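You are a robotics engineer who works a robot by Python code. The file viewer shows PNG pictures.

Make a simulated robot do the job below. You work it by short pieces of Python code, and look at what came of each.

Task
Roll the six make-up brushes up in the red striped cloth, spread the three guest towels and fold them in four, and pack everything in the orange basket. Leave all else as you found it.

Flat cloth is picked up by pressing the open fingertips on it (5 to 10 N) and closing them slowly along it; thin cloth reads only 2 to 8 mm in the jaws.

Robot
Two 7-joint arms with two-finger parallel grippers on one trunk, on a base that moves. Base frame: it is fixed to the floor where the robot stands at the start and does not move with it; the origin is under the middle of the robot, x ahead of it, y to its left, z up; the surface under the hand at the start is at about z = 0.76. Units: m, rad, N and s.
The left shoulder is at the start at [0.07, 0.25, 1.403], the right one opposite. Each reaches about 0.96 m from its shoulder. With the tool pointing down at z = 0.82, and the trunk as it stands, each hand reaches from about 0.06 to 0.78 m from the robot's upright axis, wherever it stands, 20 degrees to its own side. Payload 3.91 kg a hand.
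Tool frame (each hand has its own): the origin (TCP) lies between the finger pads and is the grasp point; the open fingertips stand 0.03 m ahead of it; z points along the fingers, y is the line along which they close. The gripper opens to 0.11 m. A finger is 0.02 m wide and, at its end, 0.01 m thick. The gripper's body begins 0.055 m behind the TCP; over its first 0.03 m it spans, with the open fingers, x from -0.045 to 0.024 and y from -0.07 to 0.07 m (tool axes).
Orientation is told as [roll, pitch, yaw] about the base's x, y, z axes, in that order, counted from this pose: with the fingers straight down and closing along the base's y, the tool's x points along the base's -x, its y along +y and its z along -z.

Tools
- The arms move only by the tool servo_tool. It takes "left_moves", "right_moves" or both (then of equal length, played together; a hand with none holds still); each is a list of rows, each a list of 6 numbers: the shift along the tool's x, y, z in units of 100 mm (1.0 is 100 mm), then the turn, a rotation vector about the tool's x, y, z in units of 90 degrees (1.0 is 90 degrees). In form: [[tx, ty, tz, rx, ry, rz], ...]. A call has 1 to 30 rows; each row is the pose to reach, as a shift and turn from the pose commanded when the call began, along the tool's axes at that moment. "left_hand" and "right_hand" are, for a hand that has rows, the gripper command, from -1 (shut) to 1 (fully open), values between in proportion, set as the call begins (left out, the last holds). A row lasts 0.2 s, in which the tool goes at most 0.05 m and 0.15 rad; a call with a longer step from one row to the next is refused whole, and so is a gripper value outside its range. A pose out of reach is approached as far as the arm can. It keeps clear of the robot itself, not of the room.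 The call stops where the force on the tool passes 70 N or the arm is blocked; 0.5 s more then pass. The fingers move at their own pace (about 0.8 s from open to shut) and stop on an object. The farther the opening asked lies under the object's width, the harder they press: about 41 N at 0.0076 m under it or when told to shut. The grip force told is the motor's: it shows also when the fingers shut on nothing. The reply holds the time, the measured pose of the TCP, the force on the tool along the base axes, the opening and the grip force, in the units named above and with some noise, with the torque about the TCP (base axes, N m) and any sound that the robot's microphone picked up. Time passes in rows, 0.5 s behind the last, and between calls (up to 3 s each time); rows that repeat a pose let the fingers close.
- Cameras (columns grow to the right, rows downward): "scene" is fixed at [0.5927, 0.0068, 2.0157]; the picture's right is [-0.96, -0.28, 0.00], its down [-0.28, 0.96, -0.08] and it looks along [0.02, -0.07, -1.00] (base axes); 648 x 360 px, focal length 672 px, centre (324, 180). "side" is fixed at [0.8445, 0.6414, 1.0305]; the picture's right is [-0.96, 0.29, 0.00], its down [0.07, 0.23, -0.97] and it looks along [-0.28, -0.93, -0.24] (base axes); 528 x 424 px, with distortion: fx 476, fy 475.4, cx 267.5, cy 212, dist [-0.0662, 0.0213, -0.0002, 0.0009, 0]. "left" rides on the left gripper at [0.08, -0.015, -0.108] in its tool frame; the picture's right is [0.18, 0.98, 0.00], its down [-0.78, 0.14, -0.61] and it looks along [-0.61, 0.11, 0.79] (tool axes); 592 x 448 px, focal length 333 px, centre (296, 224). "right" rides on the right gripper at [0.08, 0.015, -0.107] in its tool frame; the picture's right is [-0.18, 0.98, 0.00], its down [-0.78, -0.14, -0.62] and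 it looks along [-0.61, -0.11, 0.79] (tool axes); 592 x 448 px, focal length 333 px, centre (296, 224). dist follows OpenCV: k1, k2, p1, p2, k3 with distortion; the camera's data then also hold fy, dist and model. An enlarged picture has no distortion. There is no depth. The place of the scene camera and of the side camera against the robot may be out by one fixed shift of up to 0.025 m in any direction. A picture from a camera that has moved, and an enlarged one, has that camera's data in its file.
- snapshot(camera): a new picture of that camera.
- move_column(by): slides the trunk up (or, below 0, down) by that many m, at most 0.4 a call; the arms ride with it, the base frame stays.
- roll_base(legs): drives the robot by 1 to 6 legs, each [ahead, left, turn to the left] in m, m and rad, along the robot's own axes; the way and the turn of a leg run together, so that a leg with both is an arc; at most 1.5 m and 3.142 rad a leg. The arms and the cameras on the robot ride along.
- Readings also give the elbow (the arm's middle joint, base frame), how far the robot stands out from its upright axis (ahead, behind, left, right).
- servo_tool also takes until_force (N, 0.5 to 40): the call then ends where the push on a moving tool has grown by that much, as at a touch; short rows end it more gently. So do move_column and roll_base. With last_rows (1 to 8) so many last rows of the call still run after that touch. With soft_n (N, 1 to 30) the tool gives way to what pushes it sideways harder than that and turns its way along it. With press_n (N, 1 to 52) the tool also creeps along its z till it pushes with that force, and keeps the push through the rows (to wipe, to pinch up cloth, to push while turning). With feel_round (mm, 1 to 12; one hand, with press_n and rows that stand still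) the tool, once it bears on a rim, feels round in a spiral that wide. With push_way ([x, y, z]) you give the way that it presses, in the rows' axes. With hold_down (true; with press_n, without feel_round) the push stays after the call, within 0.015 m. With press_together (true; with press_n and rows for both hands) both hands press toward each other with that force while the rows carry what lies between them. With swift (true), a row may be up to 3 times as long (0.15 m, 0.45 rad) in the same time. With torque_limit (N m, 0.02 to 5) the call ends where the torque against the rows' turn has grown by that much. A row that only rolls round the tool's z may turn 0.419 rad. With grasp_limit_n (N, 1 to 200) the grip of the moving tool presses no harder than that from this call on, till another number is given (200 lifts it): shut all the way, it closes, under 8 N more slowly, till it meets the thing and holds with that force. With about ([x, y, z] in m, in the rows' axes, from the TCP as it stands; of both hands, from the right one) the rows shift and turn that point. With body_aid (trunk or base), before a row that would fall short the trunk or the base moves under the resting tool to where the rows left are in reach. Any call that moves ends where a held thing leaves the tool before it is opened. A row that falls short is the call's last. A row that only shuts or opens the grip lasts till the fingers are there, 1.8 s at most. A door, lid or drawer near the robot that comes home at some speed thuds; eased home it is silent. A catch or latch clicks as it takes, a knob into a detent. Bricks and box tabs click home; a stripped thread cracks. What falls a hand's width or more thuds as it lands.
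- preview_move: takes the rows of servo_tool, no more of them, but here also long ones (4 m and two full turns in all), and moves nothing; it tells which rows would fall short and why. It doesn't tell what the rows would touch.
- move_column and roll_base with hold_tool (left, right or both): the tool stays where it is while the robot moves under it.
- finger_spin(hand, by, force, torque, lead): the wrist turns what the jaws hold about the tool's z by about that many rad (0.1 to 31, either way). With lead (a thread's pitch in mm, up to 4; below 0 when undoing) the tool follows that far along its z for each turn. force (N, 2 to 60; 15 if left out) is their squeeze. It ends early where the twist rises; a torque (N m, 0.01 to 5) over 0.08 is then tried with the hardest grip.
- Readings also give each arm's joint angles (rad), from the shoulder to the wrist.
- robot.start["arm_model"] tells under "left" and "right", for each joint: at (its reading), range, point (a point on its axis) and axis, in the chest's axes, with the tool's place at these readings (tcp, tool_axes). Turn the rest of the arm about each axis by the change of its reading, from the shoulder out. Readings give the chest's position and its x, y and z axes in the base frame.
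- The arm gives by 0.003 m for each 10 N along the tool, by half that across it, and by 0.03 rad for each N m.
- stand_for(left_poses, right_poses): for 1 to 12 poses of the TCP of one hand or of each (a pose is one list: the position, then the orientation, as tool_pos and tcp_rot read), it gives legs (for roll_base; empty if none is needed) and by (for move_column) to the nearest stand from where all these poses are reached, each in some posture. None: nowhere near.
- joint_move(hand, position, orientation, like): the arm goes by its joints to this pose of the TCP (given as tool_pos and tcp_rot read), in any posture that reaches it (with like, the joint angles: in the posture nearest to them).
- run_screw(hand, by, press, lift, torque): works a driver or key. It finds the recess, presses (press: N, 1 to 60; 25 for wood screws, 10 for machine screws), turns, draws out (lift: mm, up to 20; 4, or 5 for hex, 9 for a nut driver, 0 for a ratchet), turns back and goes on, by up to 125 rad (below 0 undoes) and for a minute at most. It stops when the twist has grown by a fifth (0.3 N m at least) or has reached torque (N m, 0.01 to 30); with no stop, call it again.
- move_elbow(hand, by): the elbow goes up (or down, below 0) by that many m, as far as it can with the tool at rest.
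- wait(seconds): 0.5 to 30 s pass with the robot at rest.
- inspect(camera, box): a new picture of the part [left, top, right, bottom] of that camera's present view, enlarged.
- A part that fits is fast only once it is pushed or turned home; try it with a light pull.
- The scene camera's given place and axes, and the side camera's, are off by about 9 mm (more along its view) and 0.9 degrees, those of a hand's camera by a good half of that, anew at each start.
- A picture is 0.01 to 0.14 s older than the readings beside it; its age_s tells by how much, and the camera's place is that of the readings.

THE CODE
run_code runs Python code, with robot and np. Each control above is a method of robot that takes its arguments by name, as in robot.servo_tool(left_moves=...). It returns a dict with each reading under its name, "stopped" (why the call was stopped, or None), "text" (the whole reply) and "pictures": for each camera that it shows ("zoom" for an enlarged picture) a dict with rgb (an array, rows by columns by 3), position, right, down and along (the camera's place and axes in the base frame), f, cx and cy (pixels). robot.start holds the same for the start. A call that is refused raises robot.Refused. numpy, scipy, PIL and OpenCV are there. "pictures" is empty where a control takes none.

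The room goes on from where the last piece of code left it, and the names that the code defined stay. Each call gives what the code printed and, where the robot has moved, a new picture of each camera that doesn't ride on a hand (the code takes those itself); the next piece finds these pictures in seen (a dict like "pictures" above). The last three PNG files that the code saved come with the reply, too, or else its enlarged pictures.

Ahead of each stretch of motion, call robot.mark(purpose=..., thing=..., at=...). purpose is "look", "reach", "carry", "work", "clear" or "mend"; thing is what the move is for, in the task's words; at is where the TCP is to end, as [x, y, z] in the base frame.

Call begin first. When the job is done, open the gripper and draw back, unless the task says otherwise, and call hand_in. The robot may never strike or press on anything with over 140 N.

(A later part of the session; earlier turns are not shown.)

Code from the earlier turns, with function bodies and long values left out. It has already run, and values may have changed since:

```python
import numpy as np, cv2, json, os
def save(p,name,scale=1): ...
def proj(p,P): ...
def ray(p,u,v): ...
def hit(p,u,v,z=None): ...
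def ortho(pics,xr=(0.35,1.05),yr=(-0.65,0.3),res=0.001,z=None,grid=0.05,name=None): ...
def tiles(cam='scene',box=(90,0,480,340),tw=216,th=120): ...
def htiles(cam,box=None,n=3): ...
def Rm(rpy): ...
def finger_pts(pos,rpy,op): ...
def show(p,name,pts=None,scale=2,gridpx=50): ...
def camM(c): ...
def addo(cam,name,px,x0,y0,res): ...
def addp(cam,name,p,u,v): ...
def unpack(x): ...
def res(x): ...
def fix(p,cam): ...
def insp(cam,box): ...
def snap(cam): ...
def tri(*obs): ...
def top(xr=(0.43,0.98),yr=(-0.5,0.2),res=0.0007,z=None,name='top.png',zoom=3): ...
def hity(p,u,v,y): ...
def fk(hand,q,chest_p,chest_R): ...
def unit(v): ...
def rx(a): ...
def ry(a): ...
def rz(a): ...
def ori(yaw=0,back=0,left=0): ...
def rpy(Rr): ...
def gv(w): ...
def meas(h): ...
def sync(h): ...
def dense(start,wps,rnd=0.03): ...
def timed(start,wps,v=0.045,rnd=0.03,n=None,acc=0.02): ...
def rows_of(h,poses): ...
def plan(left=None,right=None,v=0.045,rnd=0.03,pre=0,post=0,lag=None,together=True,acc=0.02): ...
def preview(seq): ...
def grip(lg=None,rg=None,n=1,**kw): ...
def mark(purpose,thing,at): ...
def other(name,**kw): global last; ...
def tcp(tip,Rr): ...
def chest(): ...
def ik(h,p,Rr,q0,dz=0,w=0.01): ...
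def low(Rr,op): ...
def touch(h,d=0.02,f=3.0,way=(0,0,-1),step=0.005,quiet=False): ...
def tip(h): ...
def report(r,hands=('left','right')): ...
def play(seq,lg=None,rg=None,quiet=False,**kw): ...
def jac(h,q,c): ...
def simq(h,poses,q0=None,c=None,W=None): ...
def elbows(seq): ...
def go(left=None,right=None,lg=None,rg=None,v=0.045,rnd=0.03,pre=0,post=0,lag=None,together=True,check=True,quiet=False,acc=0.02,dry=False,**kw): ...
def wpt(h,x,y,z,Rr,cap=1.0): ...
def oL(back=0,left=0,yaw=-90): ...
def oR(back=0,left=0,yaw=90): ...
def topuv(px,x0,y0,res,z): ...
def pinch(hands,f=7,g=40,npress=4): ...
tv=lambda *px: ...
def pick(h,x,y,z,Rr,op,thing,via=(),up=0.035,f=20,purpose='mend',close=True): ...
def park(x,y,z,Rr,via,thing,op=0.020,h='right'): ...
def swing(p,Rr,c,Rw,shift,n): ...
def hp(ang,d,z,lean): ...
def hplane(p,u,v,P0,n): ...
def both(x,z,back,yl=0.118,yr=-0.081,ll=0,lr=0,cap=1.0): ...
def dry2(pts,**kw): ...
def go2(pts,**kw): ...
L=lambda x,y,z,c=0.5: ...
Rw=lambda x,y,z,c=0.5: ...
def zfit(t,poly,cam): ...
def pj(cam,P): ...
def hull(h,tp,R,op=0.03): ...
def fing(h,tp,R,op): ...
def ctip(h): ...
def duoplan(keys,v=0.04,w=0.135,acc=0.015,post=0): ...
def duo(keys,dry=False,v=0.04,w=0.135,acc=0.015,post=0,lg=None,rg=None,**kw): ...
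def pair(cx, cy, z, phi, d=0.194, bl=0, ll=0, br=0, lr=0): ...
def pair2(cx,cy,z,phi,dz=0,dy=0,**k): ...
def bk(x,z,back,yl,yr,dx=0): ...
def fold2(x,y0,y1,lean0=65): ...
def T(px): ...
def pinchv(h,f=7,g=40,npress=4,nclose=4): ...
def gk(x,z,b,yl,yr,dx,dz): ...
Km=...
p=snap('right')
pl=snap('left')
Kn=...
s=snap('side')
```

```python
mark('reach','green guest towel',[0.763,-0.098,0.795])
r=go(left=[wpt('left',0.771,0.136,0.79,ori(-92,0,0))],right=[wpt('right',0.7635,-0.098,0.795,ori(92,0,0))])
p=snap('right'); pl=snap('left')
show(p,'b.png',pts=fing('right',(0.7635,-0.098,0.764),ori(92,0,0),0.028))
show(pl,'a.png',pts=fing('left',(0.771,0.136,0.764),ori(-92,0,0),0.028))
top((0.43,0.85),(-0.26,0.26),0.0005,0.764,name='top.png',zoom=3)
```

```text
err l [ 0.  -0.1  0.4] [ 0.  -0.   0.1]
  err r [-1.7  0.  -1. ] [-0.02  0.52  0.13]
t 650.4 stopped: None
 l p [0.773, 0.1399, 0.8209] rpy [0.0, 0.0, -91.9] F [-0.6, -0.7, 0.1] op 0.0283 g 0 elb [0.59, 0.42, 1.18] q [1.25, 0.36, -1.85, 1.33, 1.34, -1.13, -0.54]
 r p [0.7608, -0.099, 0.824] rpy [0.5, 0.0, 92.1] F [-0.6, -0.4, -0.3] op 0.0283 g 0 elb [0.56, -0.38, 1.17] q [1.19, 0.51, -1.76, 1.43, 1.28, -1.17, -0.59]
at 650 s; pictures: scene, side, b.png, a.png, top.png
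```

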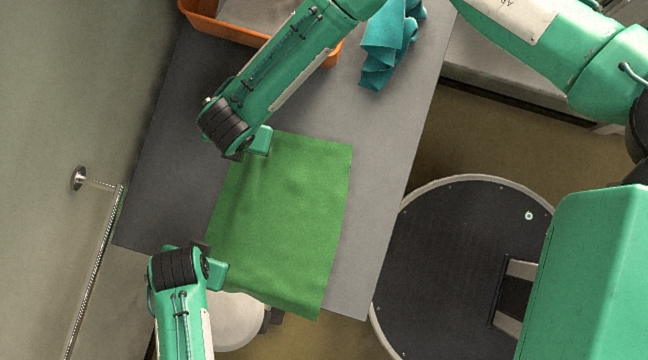

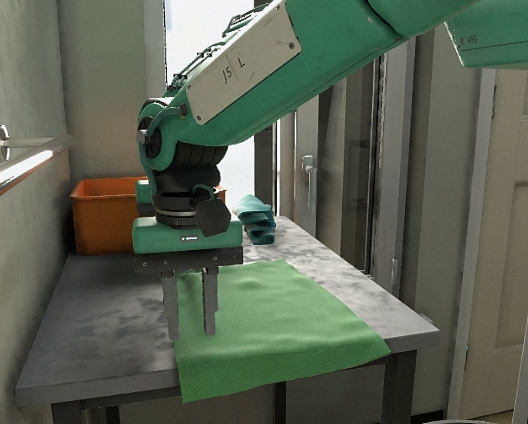

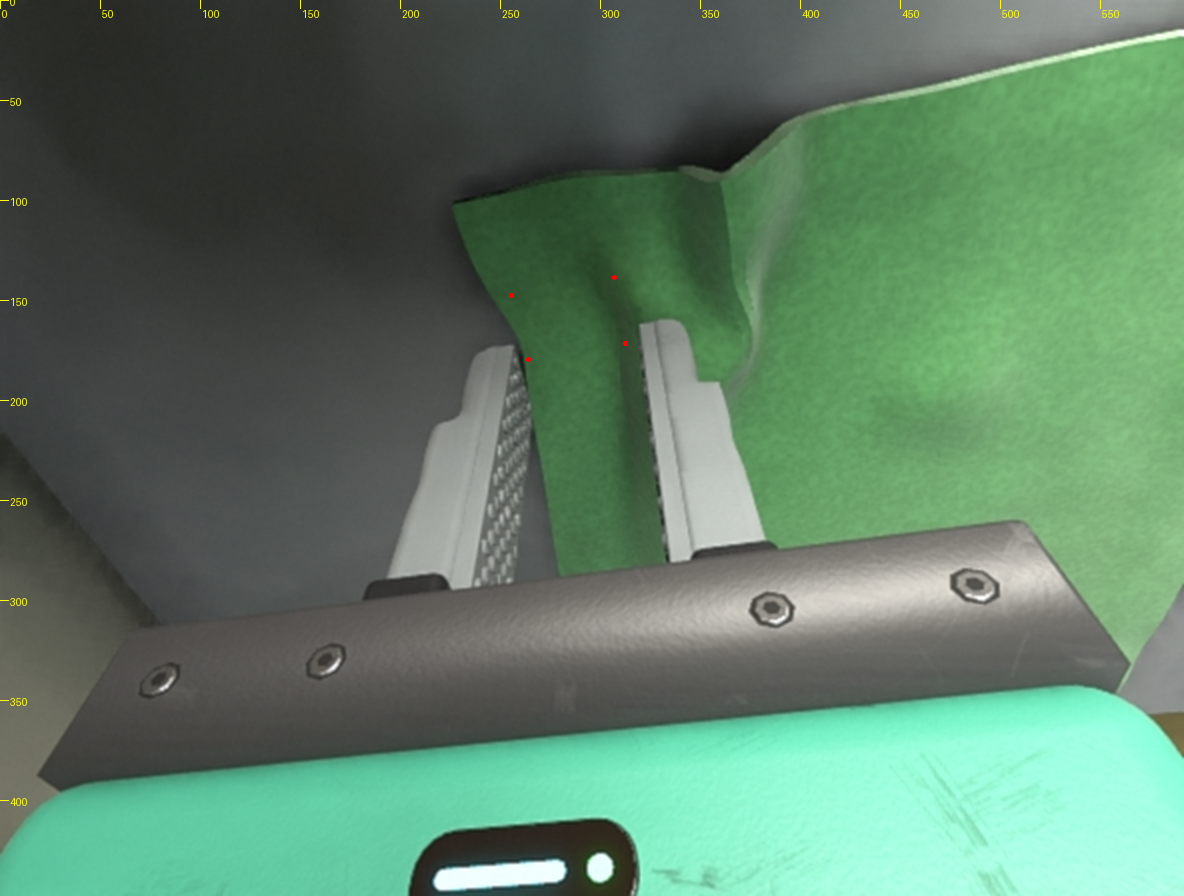

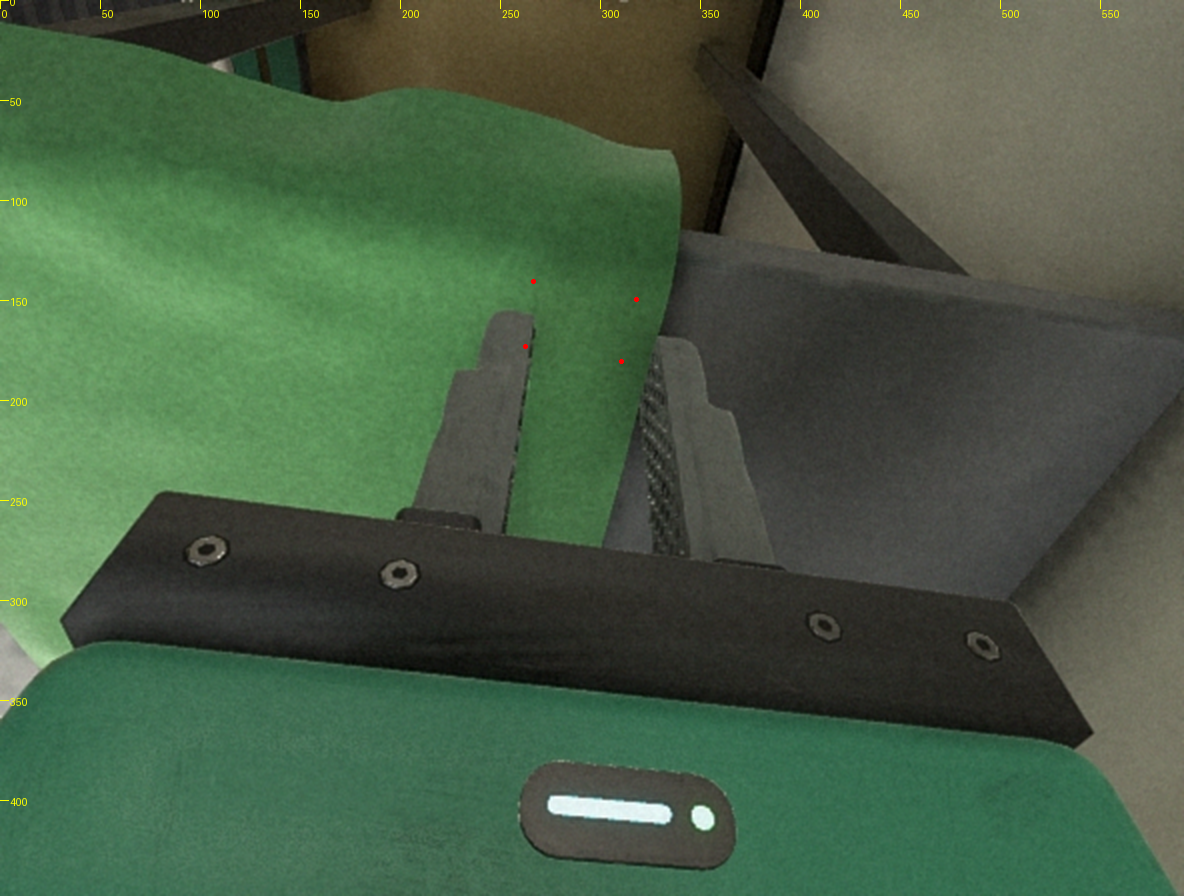

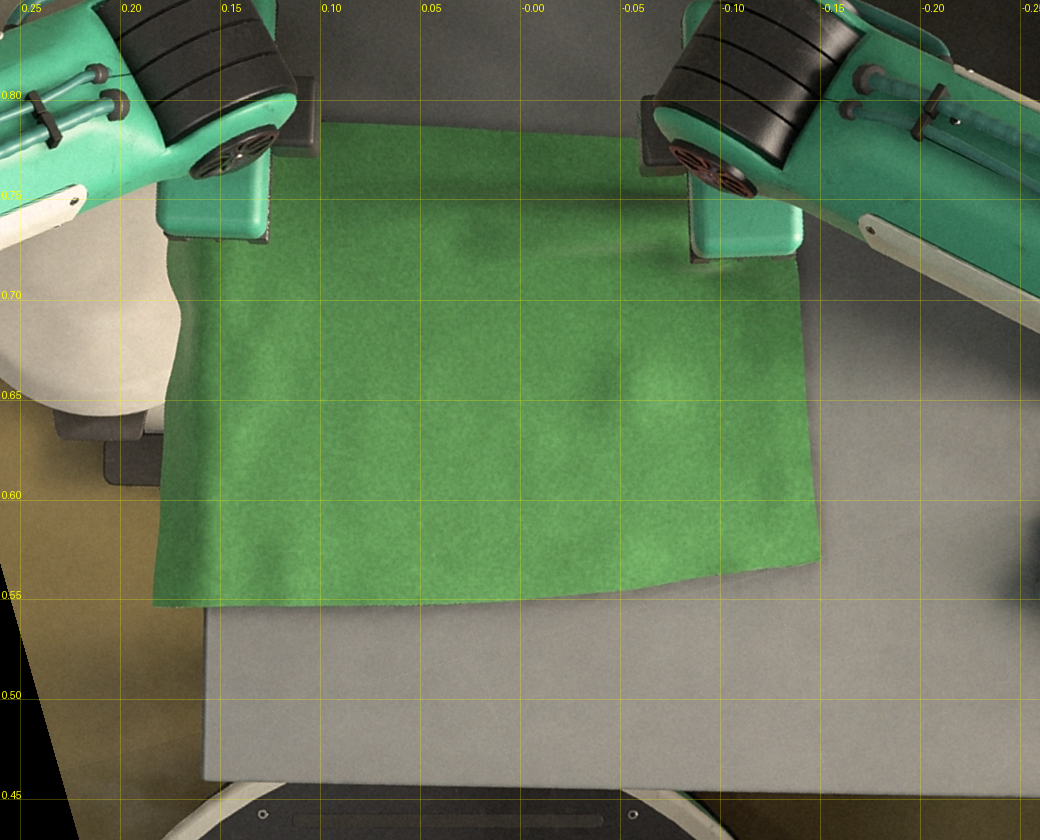

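```python
r=go(left=[wpt('left',0.7725,0.136,0.767,ori(-92,0,0))],right=[wpt('right',0.762,-0.098,0.768,ori(92,0,0))],v=0.015)
r=pinch(['left','right'],f=7,g=40)
p=snap('right'); pl=snap('left')
show(p,'b.png'); show(pl,'a.png')
top((0.43,0.85),(-0.26,0.26),0.0005,0.764,name='top.png',zoom=3)
print(ctip('left'),ctip('right'))
```

```text
err l [-0.3 -0.6  0.2] [ 0.  -0.   0.1]
  err r [-0.8  0.8 -0.1] [-0.02  0.52  0.13]
t 651.6 stopped: None
 l p [0.7742, 0.1394, 0.7977] rpy [0.0, 0.0, -91.9] F [-0.6, -0.6, 0.2] op 0.0283 g 0 elb [0.59, 0.41, 1.17] q [1.22, 0.33, -1.87, 1.27, 1.35, -1.09, -0.56]
 r p [0.7602, -0.0982, 0.7979] rpy [0.5, 0.0, 92.1] F [-0.2, -0.2, -0.3] op 0.0283 g 0 elb [0.56, -0.37, 1.16] q [1.17, 0.48, -1.78, 1.38, 1.27, -1.13, -0.6]
t 652.7 stopped: None
 l p [0.7744, 0.1398, 0.7943] rpy [0.0, 0.0, -91.8] F [-1.8, 0.1, 7.1] op 0.0283 g 0 elb [0.59, 0.41, 1.16] q [1.22, 0.33, -1.87, 1.26, 1.34, -1.08, -0.56]
 r p [0.7608, -0.0988, 0.793] rpy [0.3, 0.0, 92.0] F [-1.2, -0.7, 7.5] op 0.0283 g 0 elb [0.56, -0.36, 1.15] q [1.16, 0.48, -1.78, 1.36, 1.26, -1.12, -0.61]
 extra {'left_mean force': [-1.02, -0.47, 3.86], 'right_mean force': [-0.7, -0.49, 2.99]}
  err l [ 0.  -0.3  0.5] [-0.12 -0.11  0.  ]
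  err r [0.9 0.9 0.5] [ 0.17  0.12 -0.11]
t 658.7 stopped: None
 l p [0.7744, 0.1395, 0.7948] rpy [0.1, -0.1, -91.8] F [-1.0, -1.7, 6.6] op 0.0017 g 3 elb [0.59, 0.41, 1.16] q [1.22, 0.33, -1.87, 1.26, 1.34, -1.08, -0.56]
 r p [0.7617, -0.0979, 0.7935] rpy [0.4, -0.2, 91.9] F [0.4, 0.6, 8.9] op 0.0039 g 41 elb [0.56, -0.37, 1.15] q [1.16, 0.48, -1.77, 1.36, 1.27, -1.12, -0.61]
 extra {'left_mean force': [-1.39, -1.34, 7.24], 'right_mean force': [0.84, 0.69, 6.88]}
[0.77245804 0.1354381  0.76430012] [ 0.76248713 -0.09681702  0.76350087]
at 659 s; pictures: scene, side, b.png, a.png, top.png
```

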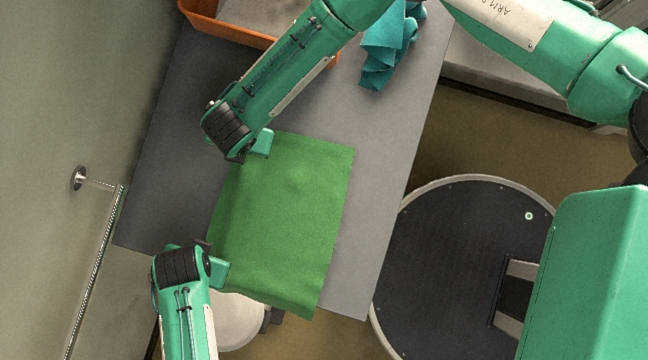

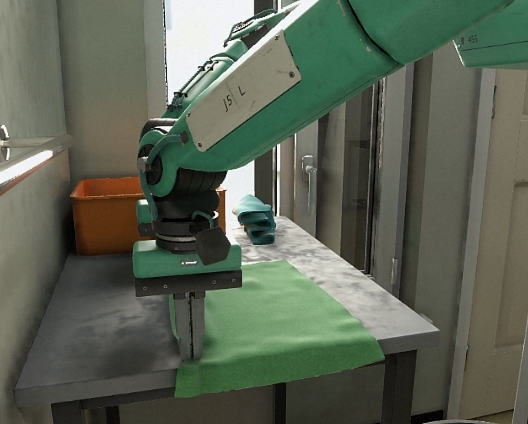

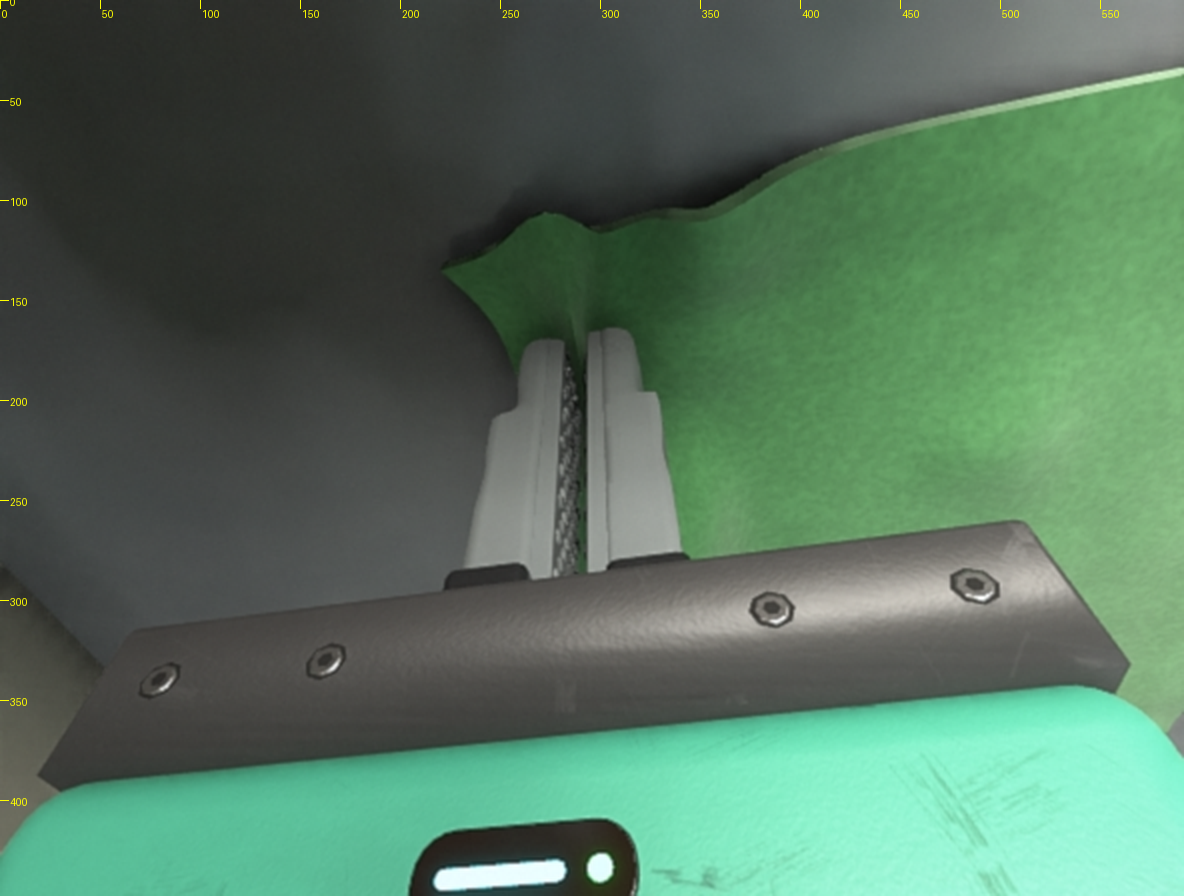

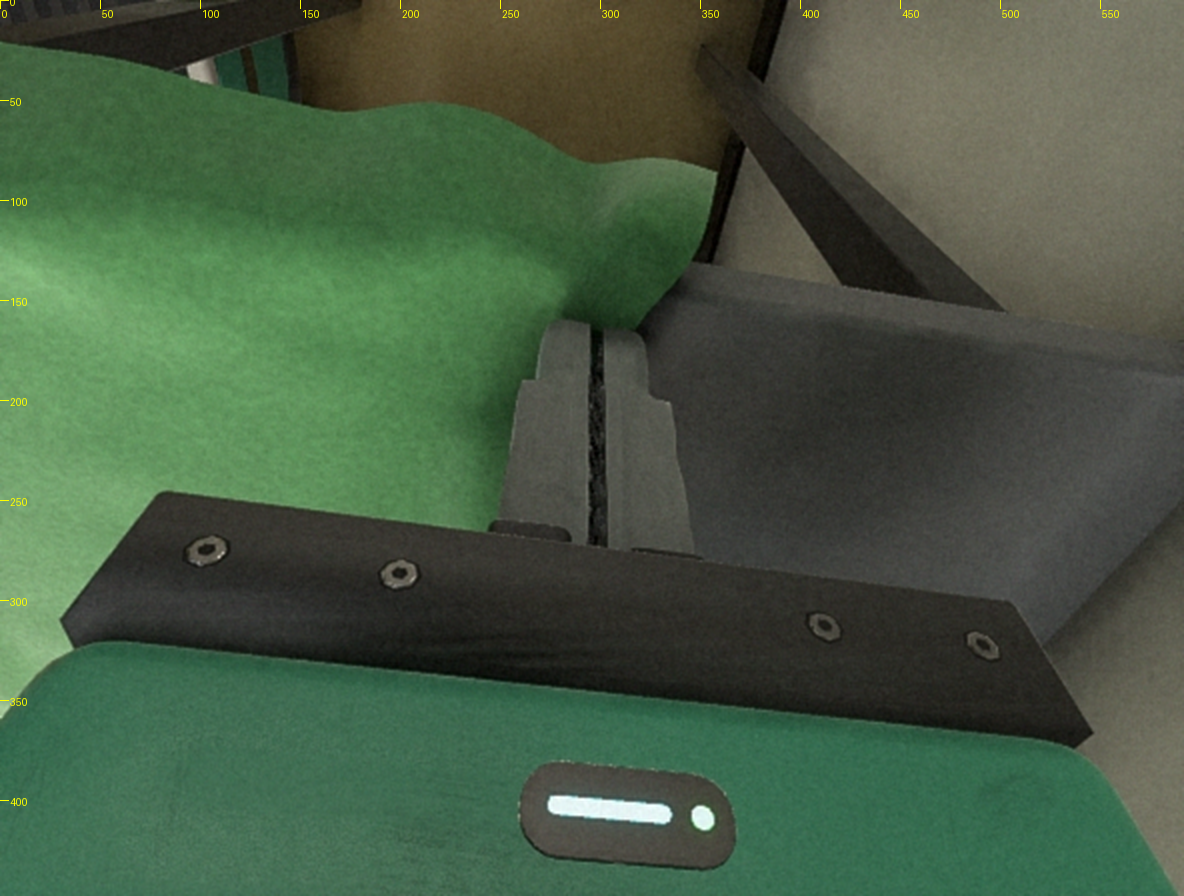

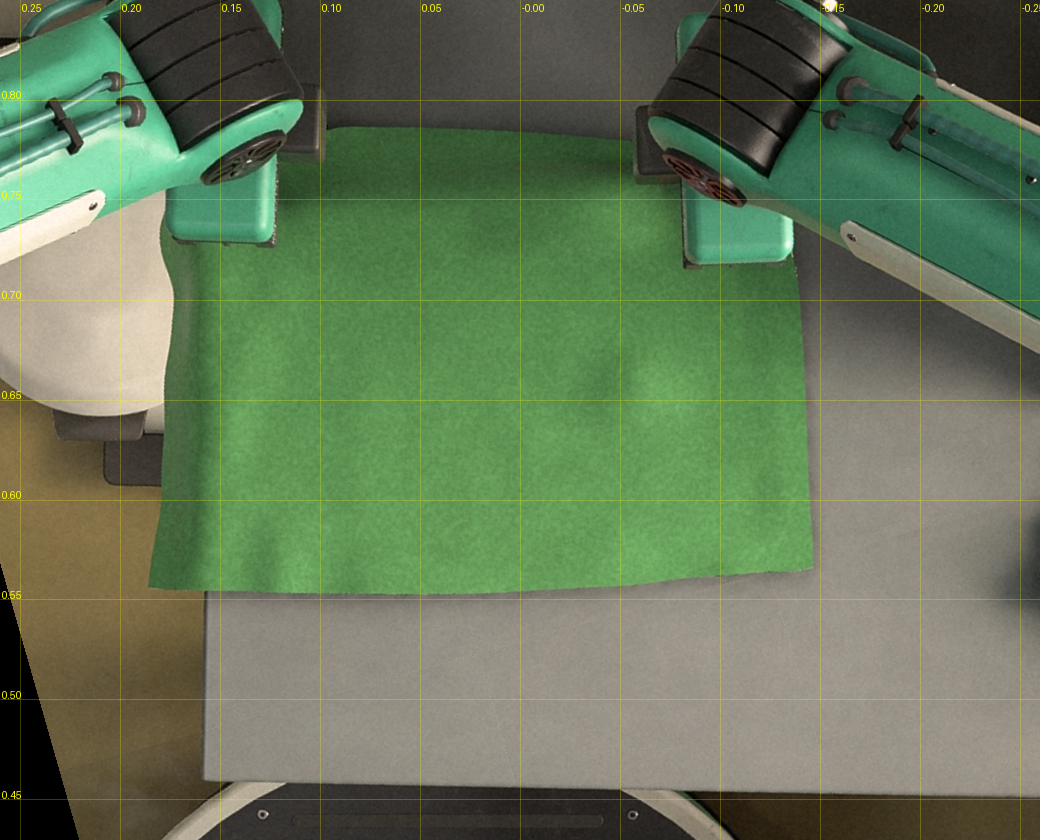

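```python
mark('work','green guest towel',[0.57,-0.11,0.805])
r=duo([((0.771,0.1354,0.782),ori(-92,0,0),(0.765,-0.098,0.782),ori(92,0,0))],v=0.01,lg=0.0,grasp_limit_n=40,post=1)
pl=snap('left'); show(pl,'a.png')
s=insp('side',[140,280,300,420]); show(s,'c.png',scale=2)
```

```text
err l [ 0.9  0.3 -2.2] [ 0.    0.06 -0.07]
  err r [-1.  -0.6 -3.4] [-0.24  0.22  0.42]
t 659.6 stopped: stopped in row 3 (left hand): the held thing left the tool; the commanded pose is now the measured one
 l p [0.7739, 0.1397, 0.8103] rpy [-0.1, 0.0, -92.1] F [-0.9, -0.8, 0.2] op 0.0000 g 32 elb [0.59, 0.42, 1.17] q [1.24, 0.35, -1.86, 1.31, 1.34, -1.11, -0.55]
 r p [0.763, -0.0996, 0.8086] rpy [0.2, 0.2, 92.4] F [-0.5, 0.3, -0.2] op 0.0039 g 41 elb [0.56, -0.37, 1.16] q [1.18, 0.49, -1.77, 1.4, 1.26, -1.15, -0.61]
at 660 s; pictures: scene, side, a.png, c.png
```

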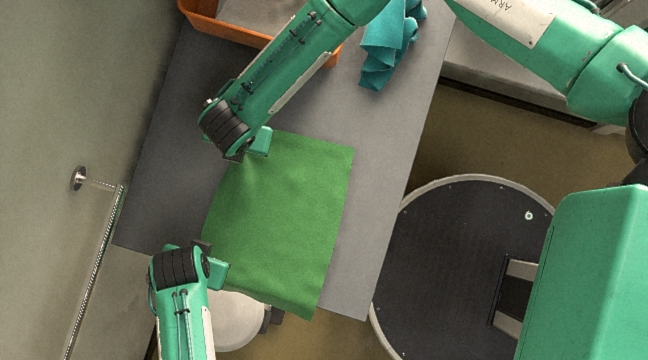

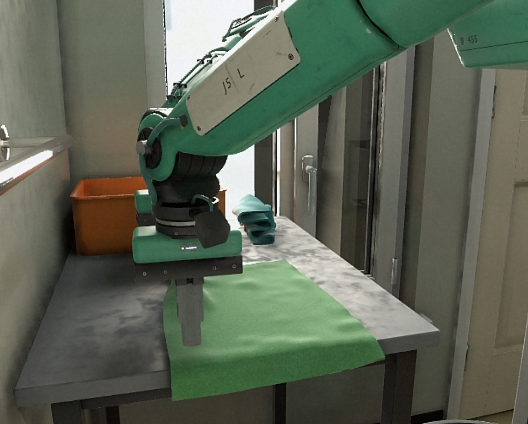

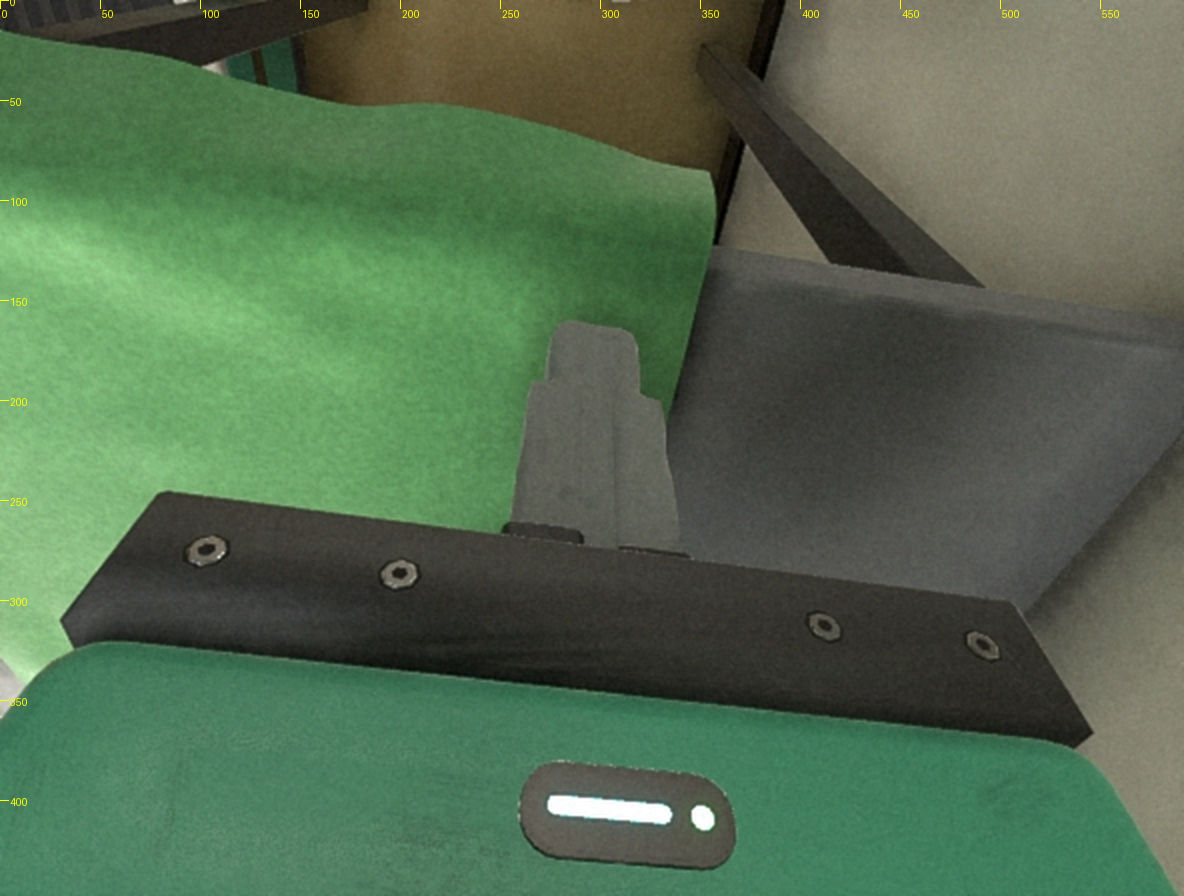

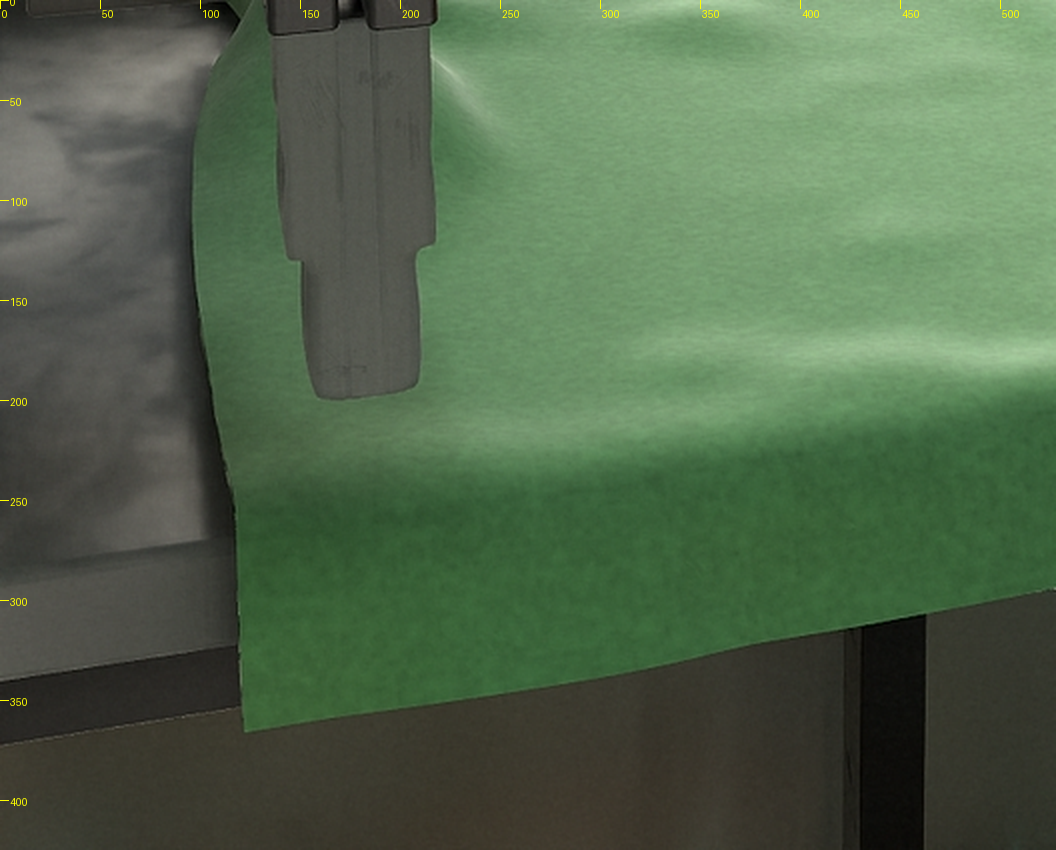

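```python
mark('mend','green guest towel',[0.776,0.12,0.795])
sync('left'); sync('right')
r=go(left=[wpt('left',0.776,0.12,0.785,ori(-92,0,0))],right=[wpt('right',0.770,-0.128,0.772,ori(92,0,0))],lg=0.034,v=0.012)
pl=snap('left'); show(pl,'a.png',pts=fing('left',(0.776,0.12,0.764),ori(-92,0,0),0.034))
top((0.43,0.85),(-0.26,0.26),0.0005,0.764,name='top.png',zoom=3)
```

```text
err l [-0.1 -0.3  0.7] [ 0.12  0.17 -0.07]
  err r [-0.4 -0.5 -0.3] [ 0.   -0.11 -0.21]
t 660.7 stopped: None
 l p [0.7779, 0.1237, 0.8162] rpy [-0.2, 0.1, -92.1] F [-0.9, -0.7, 0.0] op 0.0339 g 0 elb [0.6, 0.4, 1.17] q [1.24, 0.31, -1.85, 1.28, 1.35, -1.13, -0.55]
 r p [0.7686, -0.1295, 0.8017] rpy [-0.1, 0.0, 91.8] F [-0.5, 0.0, -0.3] op 0.0039 g 41 elb [0.55, -0.39, 1.16] q [1.16, 0.53, -1.76, 1.38, 1.27, -1.13, -0.65]
at 661 s; pictures: scene, side, a.png, top.png
```

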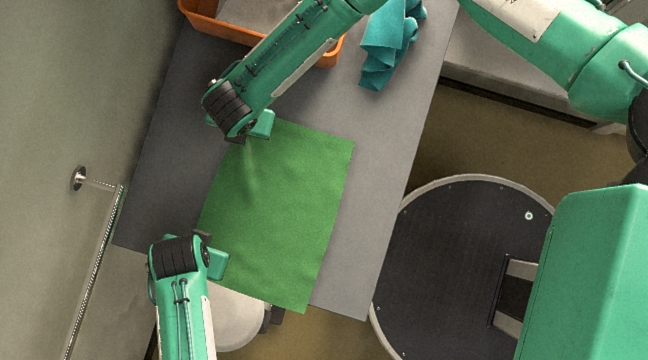

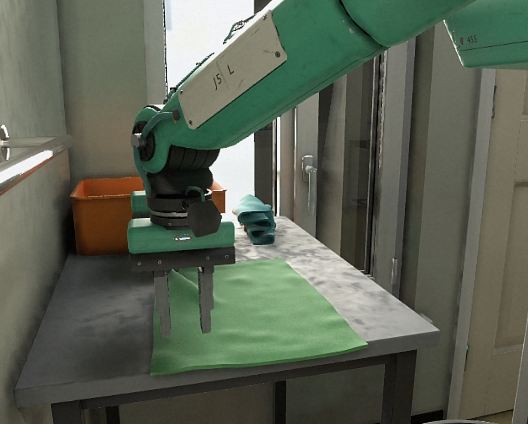

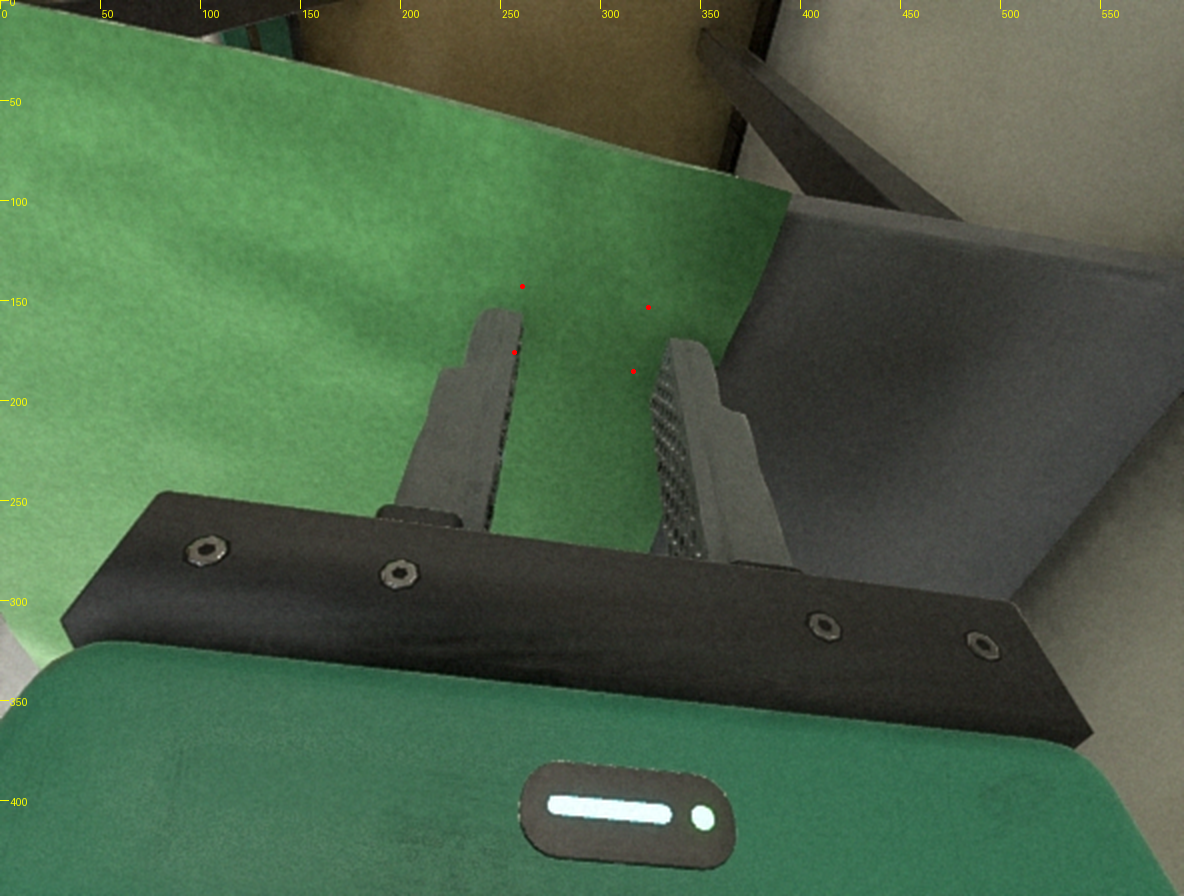

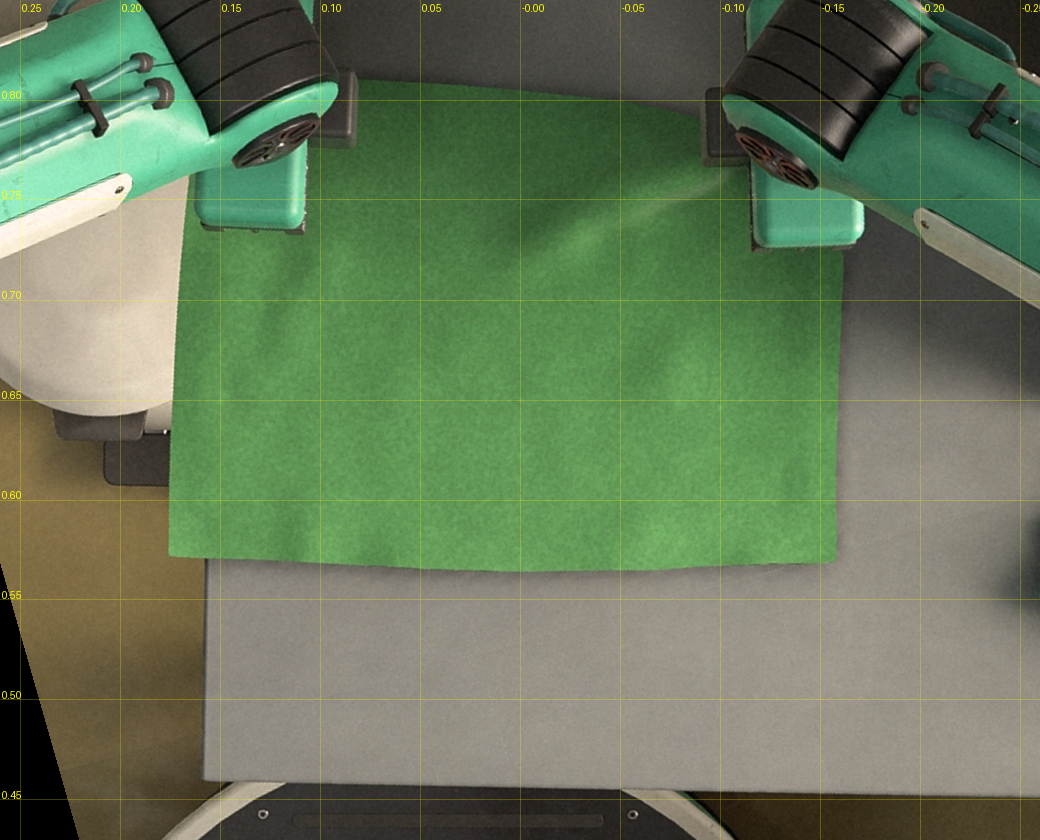

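```python
print([np.round(hit(pl,*uv,0.764),4) for uv in [(396,96),(378,145),(360,184)]])
RLp=ori(-93,0,0)
r=go(left=[wpt('left',0.792,0.127,0.779,RLp),wpt('left',0.7945,0.128,0.767,RLp)],lg=0.030,v=0.012,rnd=0.006)
pl=snap('left'); show(pl,'b.png')
r=pinch(['left'],f=7,g=40)
pl=snap('left'); show(pl,'a.png')
print(ctip('left'),ctip('right'))
```

```text
[array([0.8215, 0.1639, 0.764 ]), array([0.8202, 0.1384, 0.764 ]), array([0.8169, 0.114 , 0.764 ])]
  err l [-0.1 -0.3 -0.9] [ 0.28 -0.13  0.01]
t 661.8 stopped: None
 l p [0.7964, 0.1317, 0.7966] rpy [0.1, 0.3, -93.0] F [-0.9, -0.6, 0.6] op 0.0300 g 0 elb [0.59, 0.39, 1.16] q [1.21, 0.29, -1.84, 1.17, 1.36, -1.1, -0.64]
t 662.8 stopped: None
 l p [0.7965, 0.1317, 0.7946] rpy [0.1, 0.3, -93.0] F [-2.1, -0.5, 6.9] op 0.0300 g 0 elb [0.59, 0.39, 1.16] q [1.2, 0.28, -1.84, 1.17, 1.36, -1.1, -0.64]
 extra {'left_mean force': [-1.31, -0.71, 4.21], 'right_mean force': [-0.37, 0.1, 0.04]}
  err l [ 0.5 -0.5  0.3] [-0.11  0.01 -0.  ]
t 665.0 stopped: None
 l p [0.797, 0.1312, 0.7949] rpy [0.1, 0.2, -93.0] F [-0.3, 0.0, 6.6] op 0.0039 g 41 elb [0.59, 0.39, 1.16] q [1.2, 0.28, -1.84, 1.16, 1.36, -1.1, -0.64]
 extra {'left_mean force': [-0.32, 0.11, 6.71], 'right_mean force': [-0.36, 0.19, 0.01]}
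[0.79506461 0.12728675 0.76440019] [ 0.7696 -0.1285  0.7717]
at 665 s; pictures: scene, side, b.png, a.png
```

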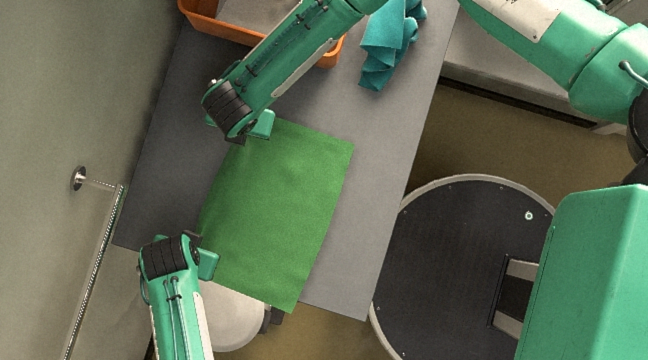

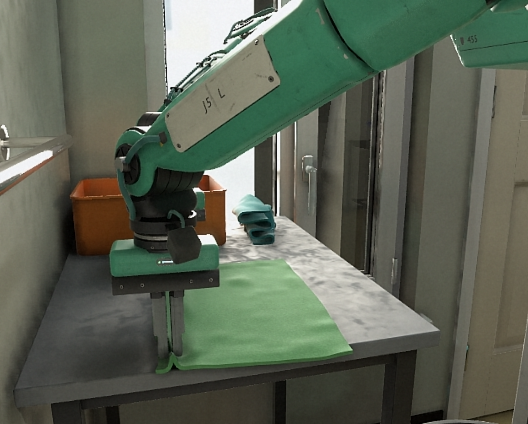

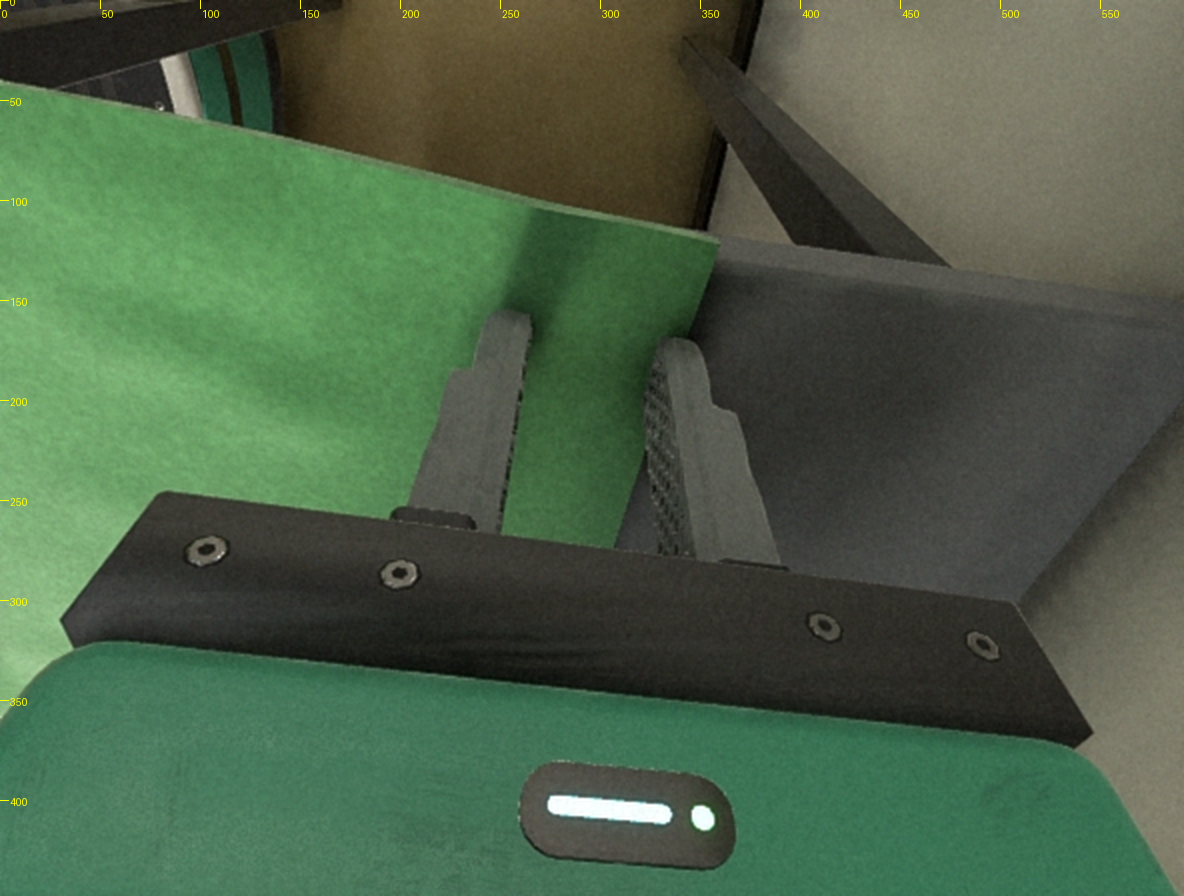

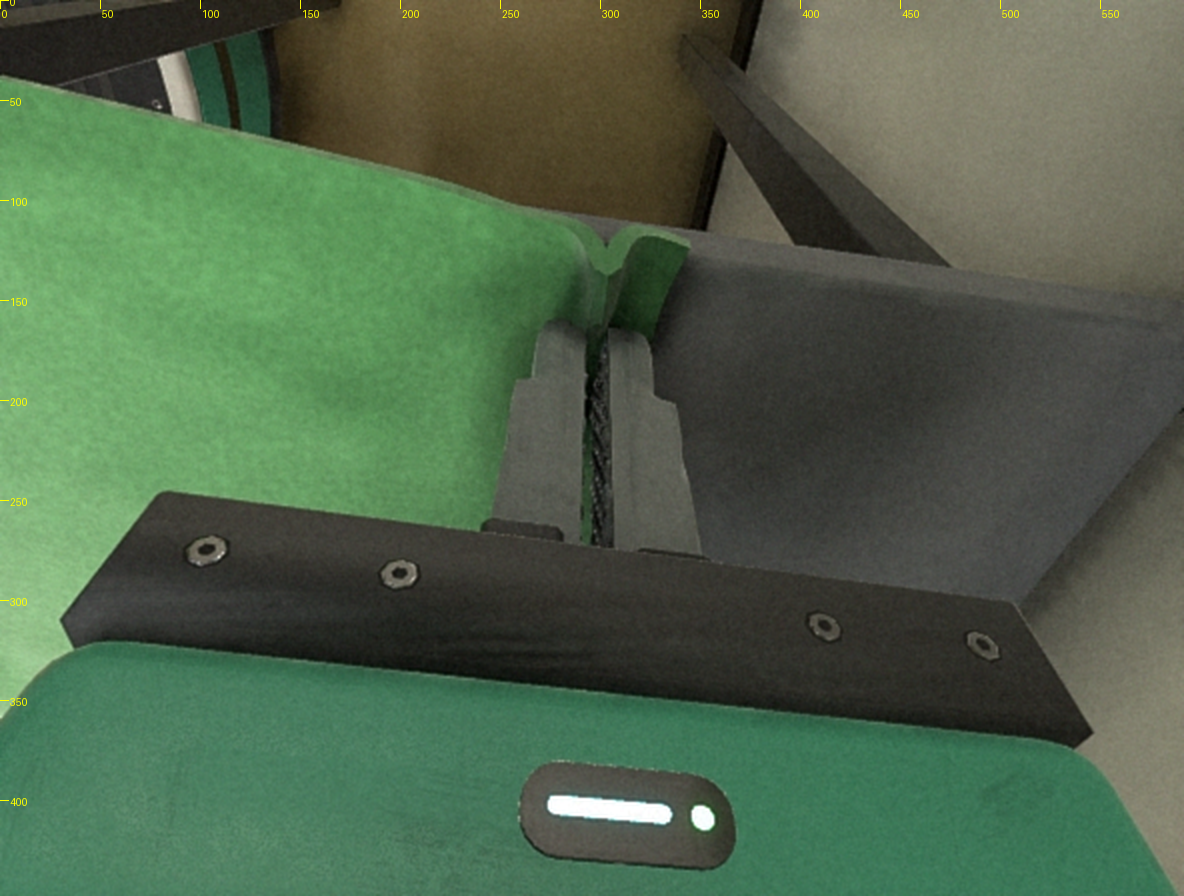

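```python
top((0.50,0.85),(-0.22,0.22),0.0004,0.764,name='top.png',zoom=3)
```

```text
at 665 s; pictures: top.png
```

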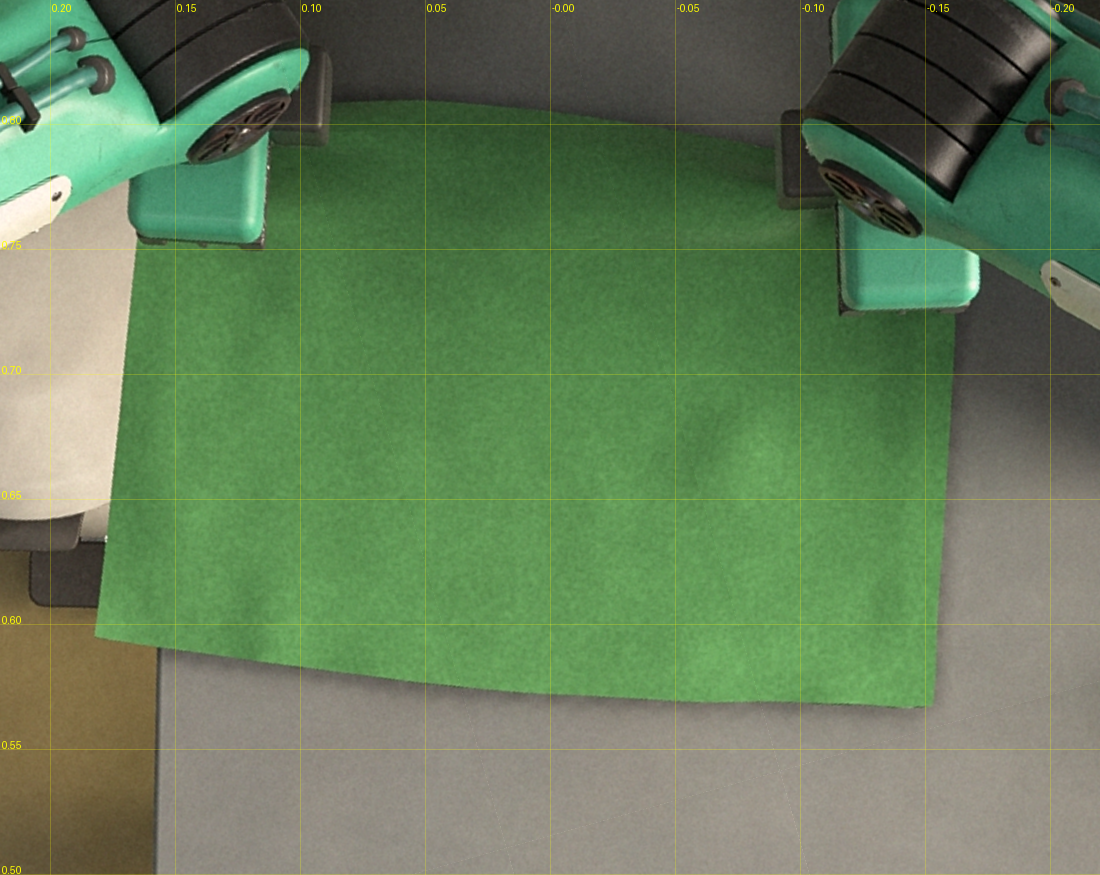

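```python
def foldkeys(l0,r0,l1,r1,yawd,H=0.075,b1=38,z1=0.777):
    l0,r0,l1,r1=[np.array(a[:2],float) for a in (l0,r0,l1,r1)]
    K=[]
    for f,z,b in [(0.05,0.79,0),(0.25,0.765+0.84*H,6),(0.53,0.765+H,16),(0.79,0.765+0.76*H,26),(0.95,0.795,34),(1,z1,b1)]:
        l=l0+(l1-l0)*f; r_=r0+(r1-r0)*f
        K.append(((l[0],l[1],z),rz(yawd)@oL(b,0),(r_[0],r_[1],z),rz(yawd)@oR(b,0)))
    return K
Kf=foldkeys(ctip('left'),ctip('right'),(0.620,0.1425),(0.594,-0.118),-4.8)
duo(Kf,dry=True,v=0.03)
mark('work','green guest towel',[0.576,-0.117,0.80])
r=duo(Kf,v=0.03)
s=insp('side',[200,220,420,390]); show(s,'c.png',scale=2)
top((0.50,0.78),(-0.22,0.22),0.0004,0.768,name='top.png',zoom=3)
```

```text
10 every row is in reach dist 0.2572 0.2618
left {'ymin': np.float64(0.395), 'ymax': np.float64(0.491), 'zmin': np.float64(1.116), 'end': array([0.53, 0.49, 1.12]), 'q': array([ 1.04,  0.53, -2.07,  1.98,  0.09, -1.3 ,  0.34]), 'margin': array([1.66, 0.69, 0.5 , 0.52, 1.49, 0.71, 2.35])}
right {'ymin': np.float64(-0.457), 'ymax': np.float64(-0.388), 'zmin': np.float64(1.102), 'end': array([ 0.48, -0.45,  1.1 ]), 'q': array([ 0.91,  0.71, -1.97,  2.07, -0.01, -1.38,  0.37]), 'margin': array([1.75, 0.94, 0.59, 0.41, 1.59, 0.63, 2.41])}
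  err l [-1.5  0.6 -2.1] [-0.41 -0.07 -0.2 ]
  err r [-0.4  1.3  0.8] [0.24 0.11 0.23]
t 667.5 stopped: None
 l p [0.6021, 0.1486, 0.799] rpy [38.1, -0.4, -95.0] F [-0.7, -2.9, 3.1] op 0.0036 g 41 elb [0.53, 0.49, 1.11] q [1.03, 0.54, -2.06, 1.99, 0.07, -1.3, 0.34]
 r p [0.5742, -0.1162, 0.8014] rpy [-37.9, -0.2, 85.4] F [-0.1, 2.3, -0.9] op 0.0036 g 41 elb [0.48, -0.44, 1.1] q [0.92, 0.7, -1.98, 2.08, -0.01, -1.38, 0.38]
at 668 s; pictures: scene, side, c.png, top.png
```

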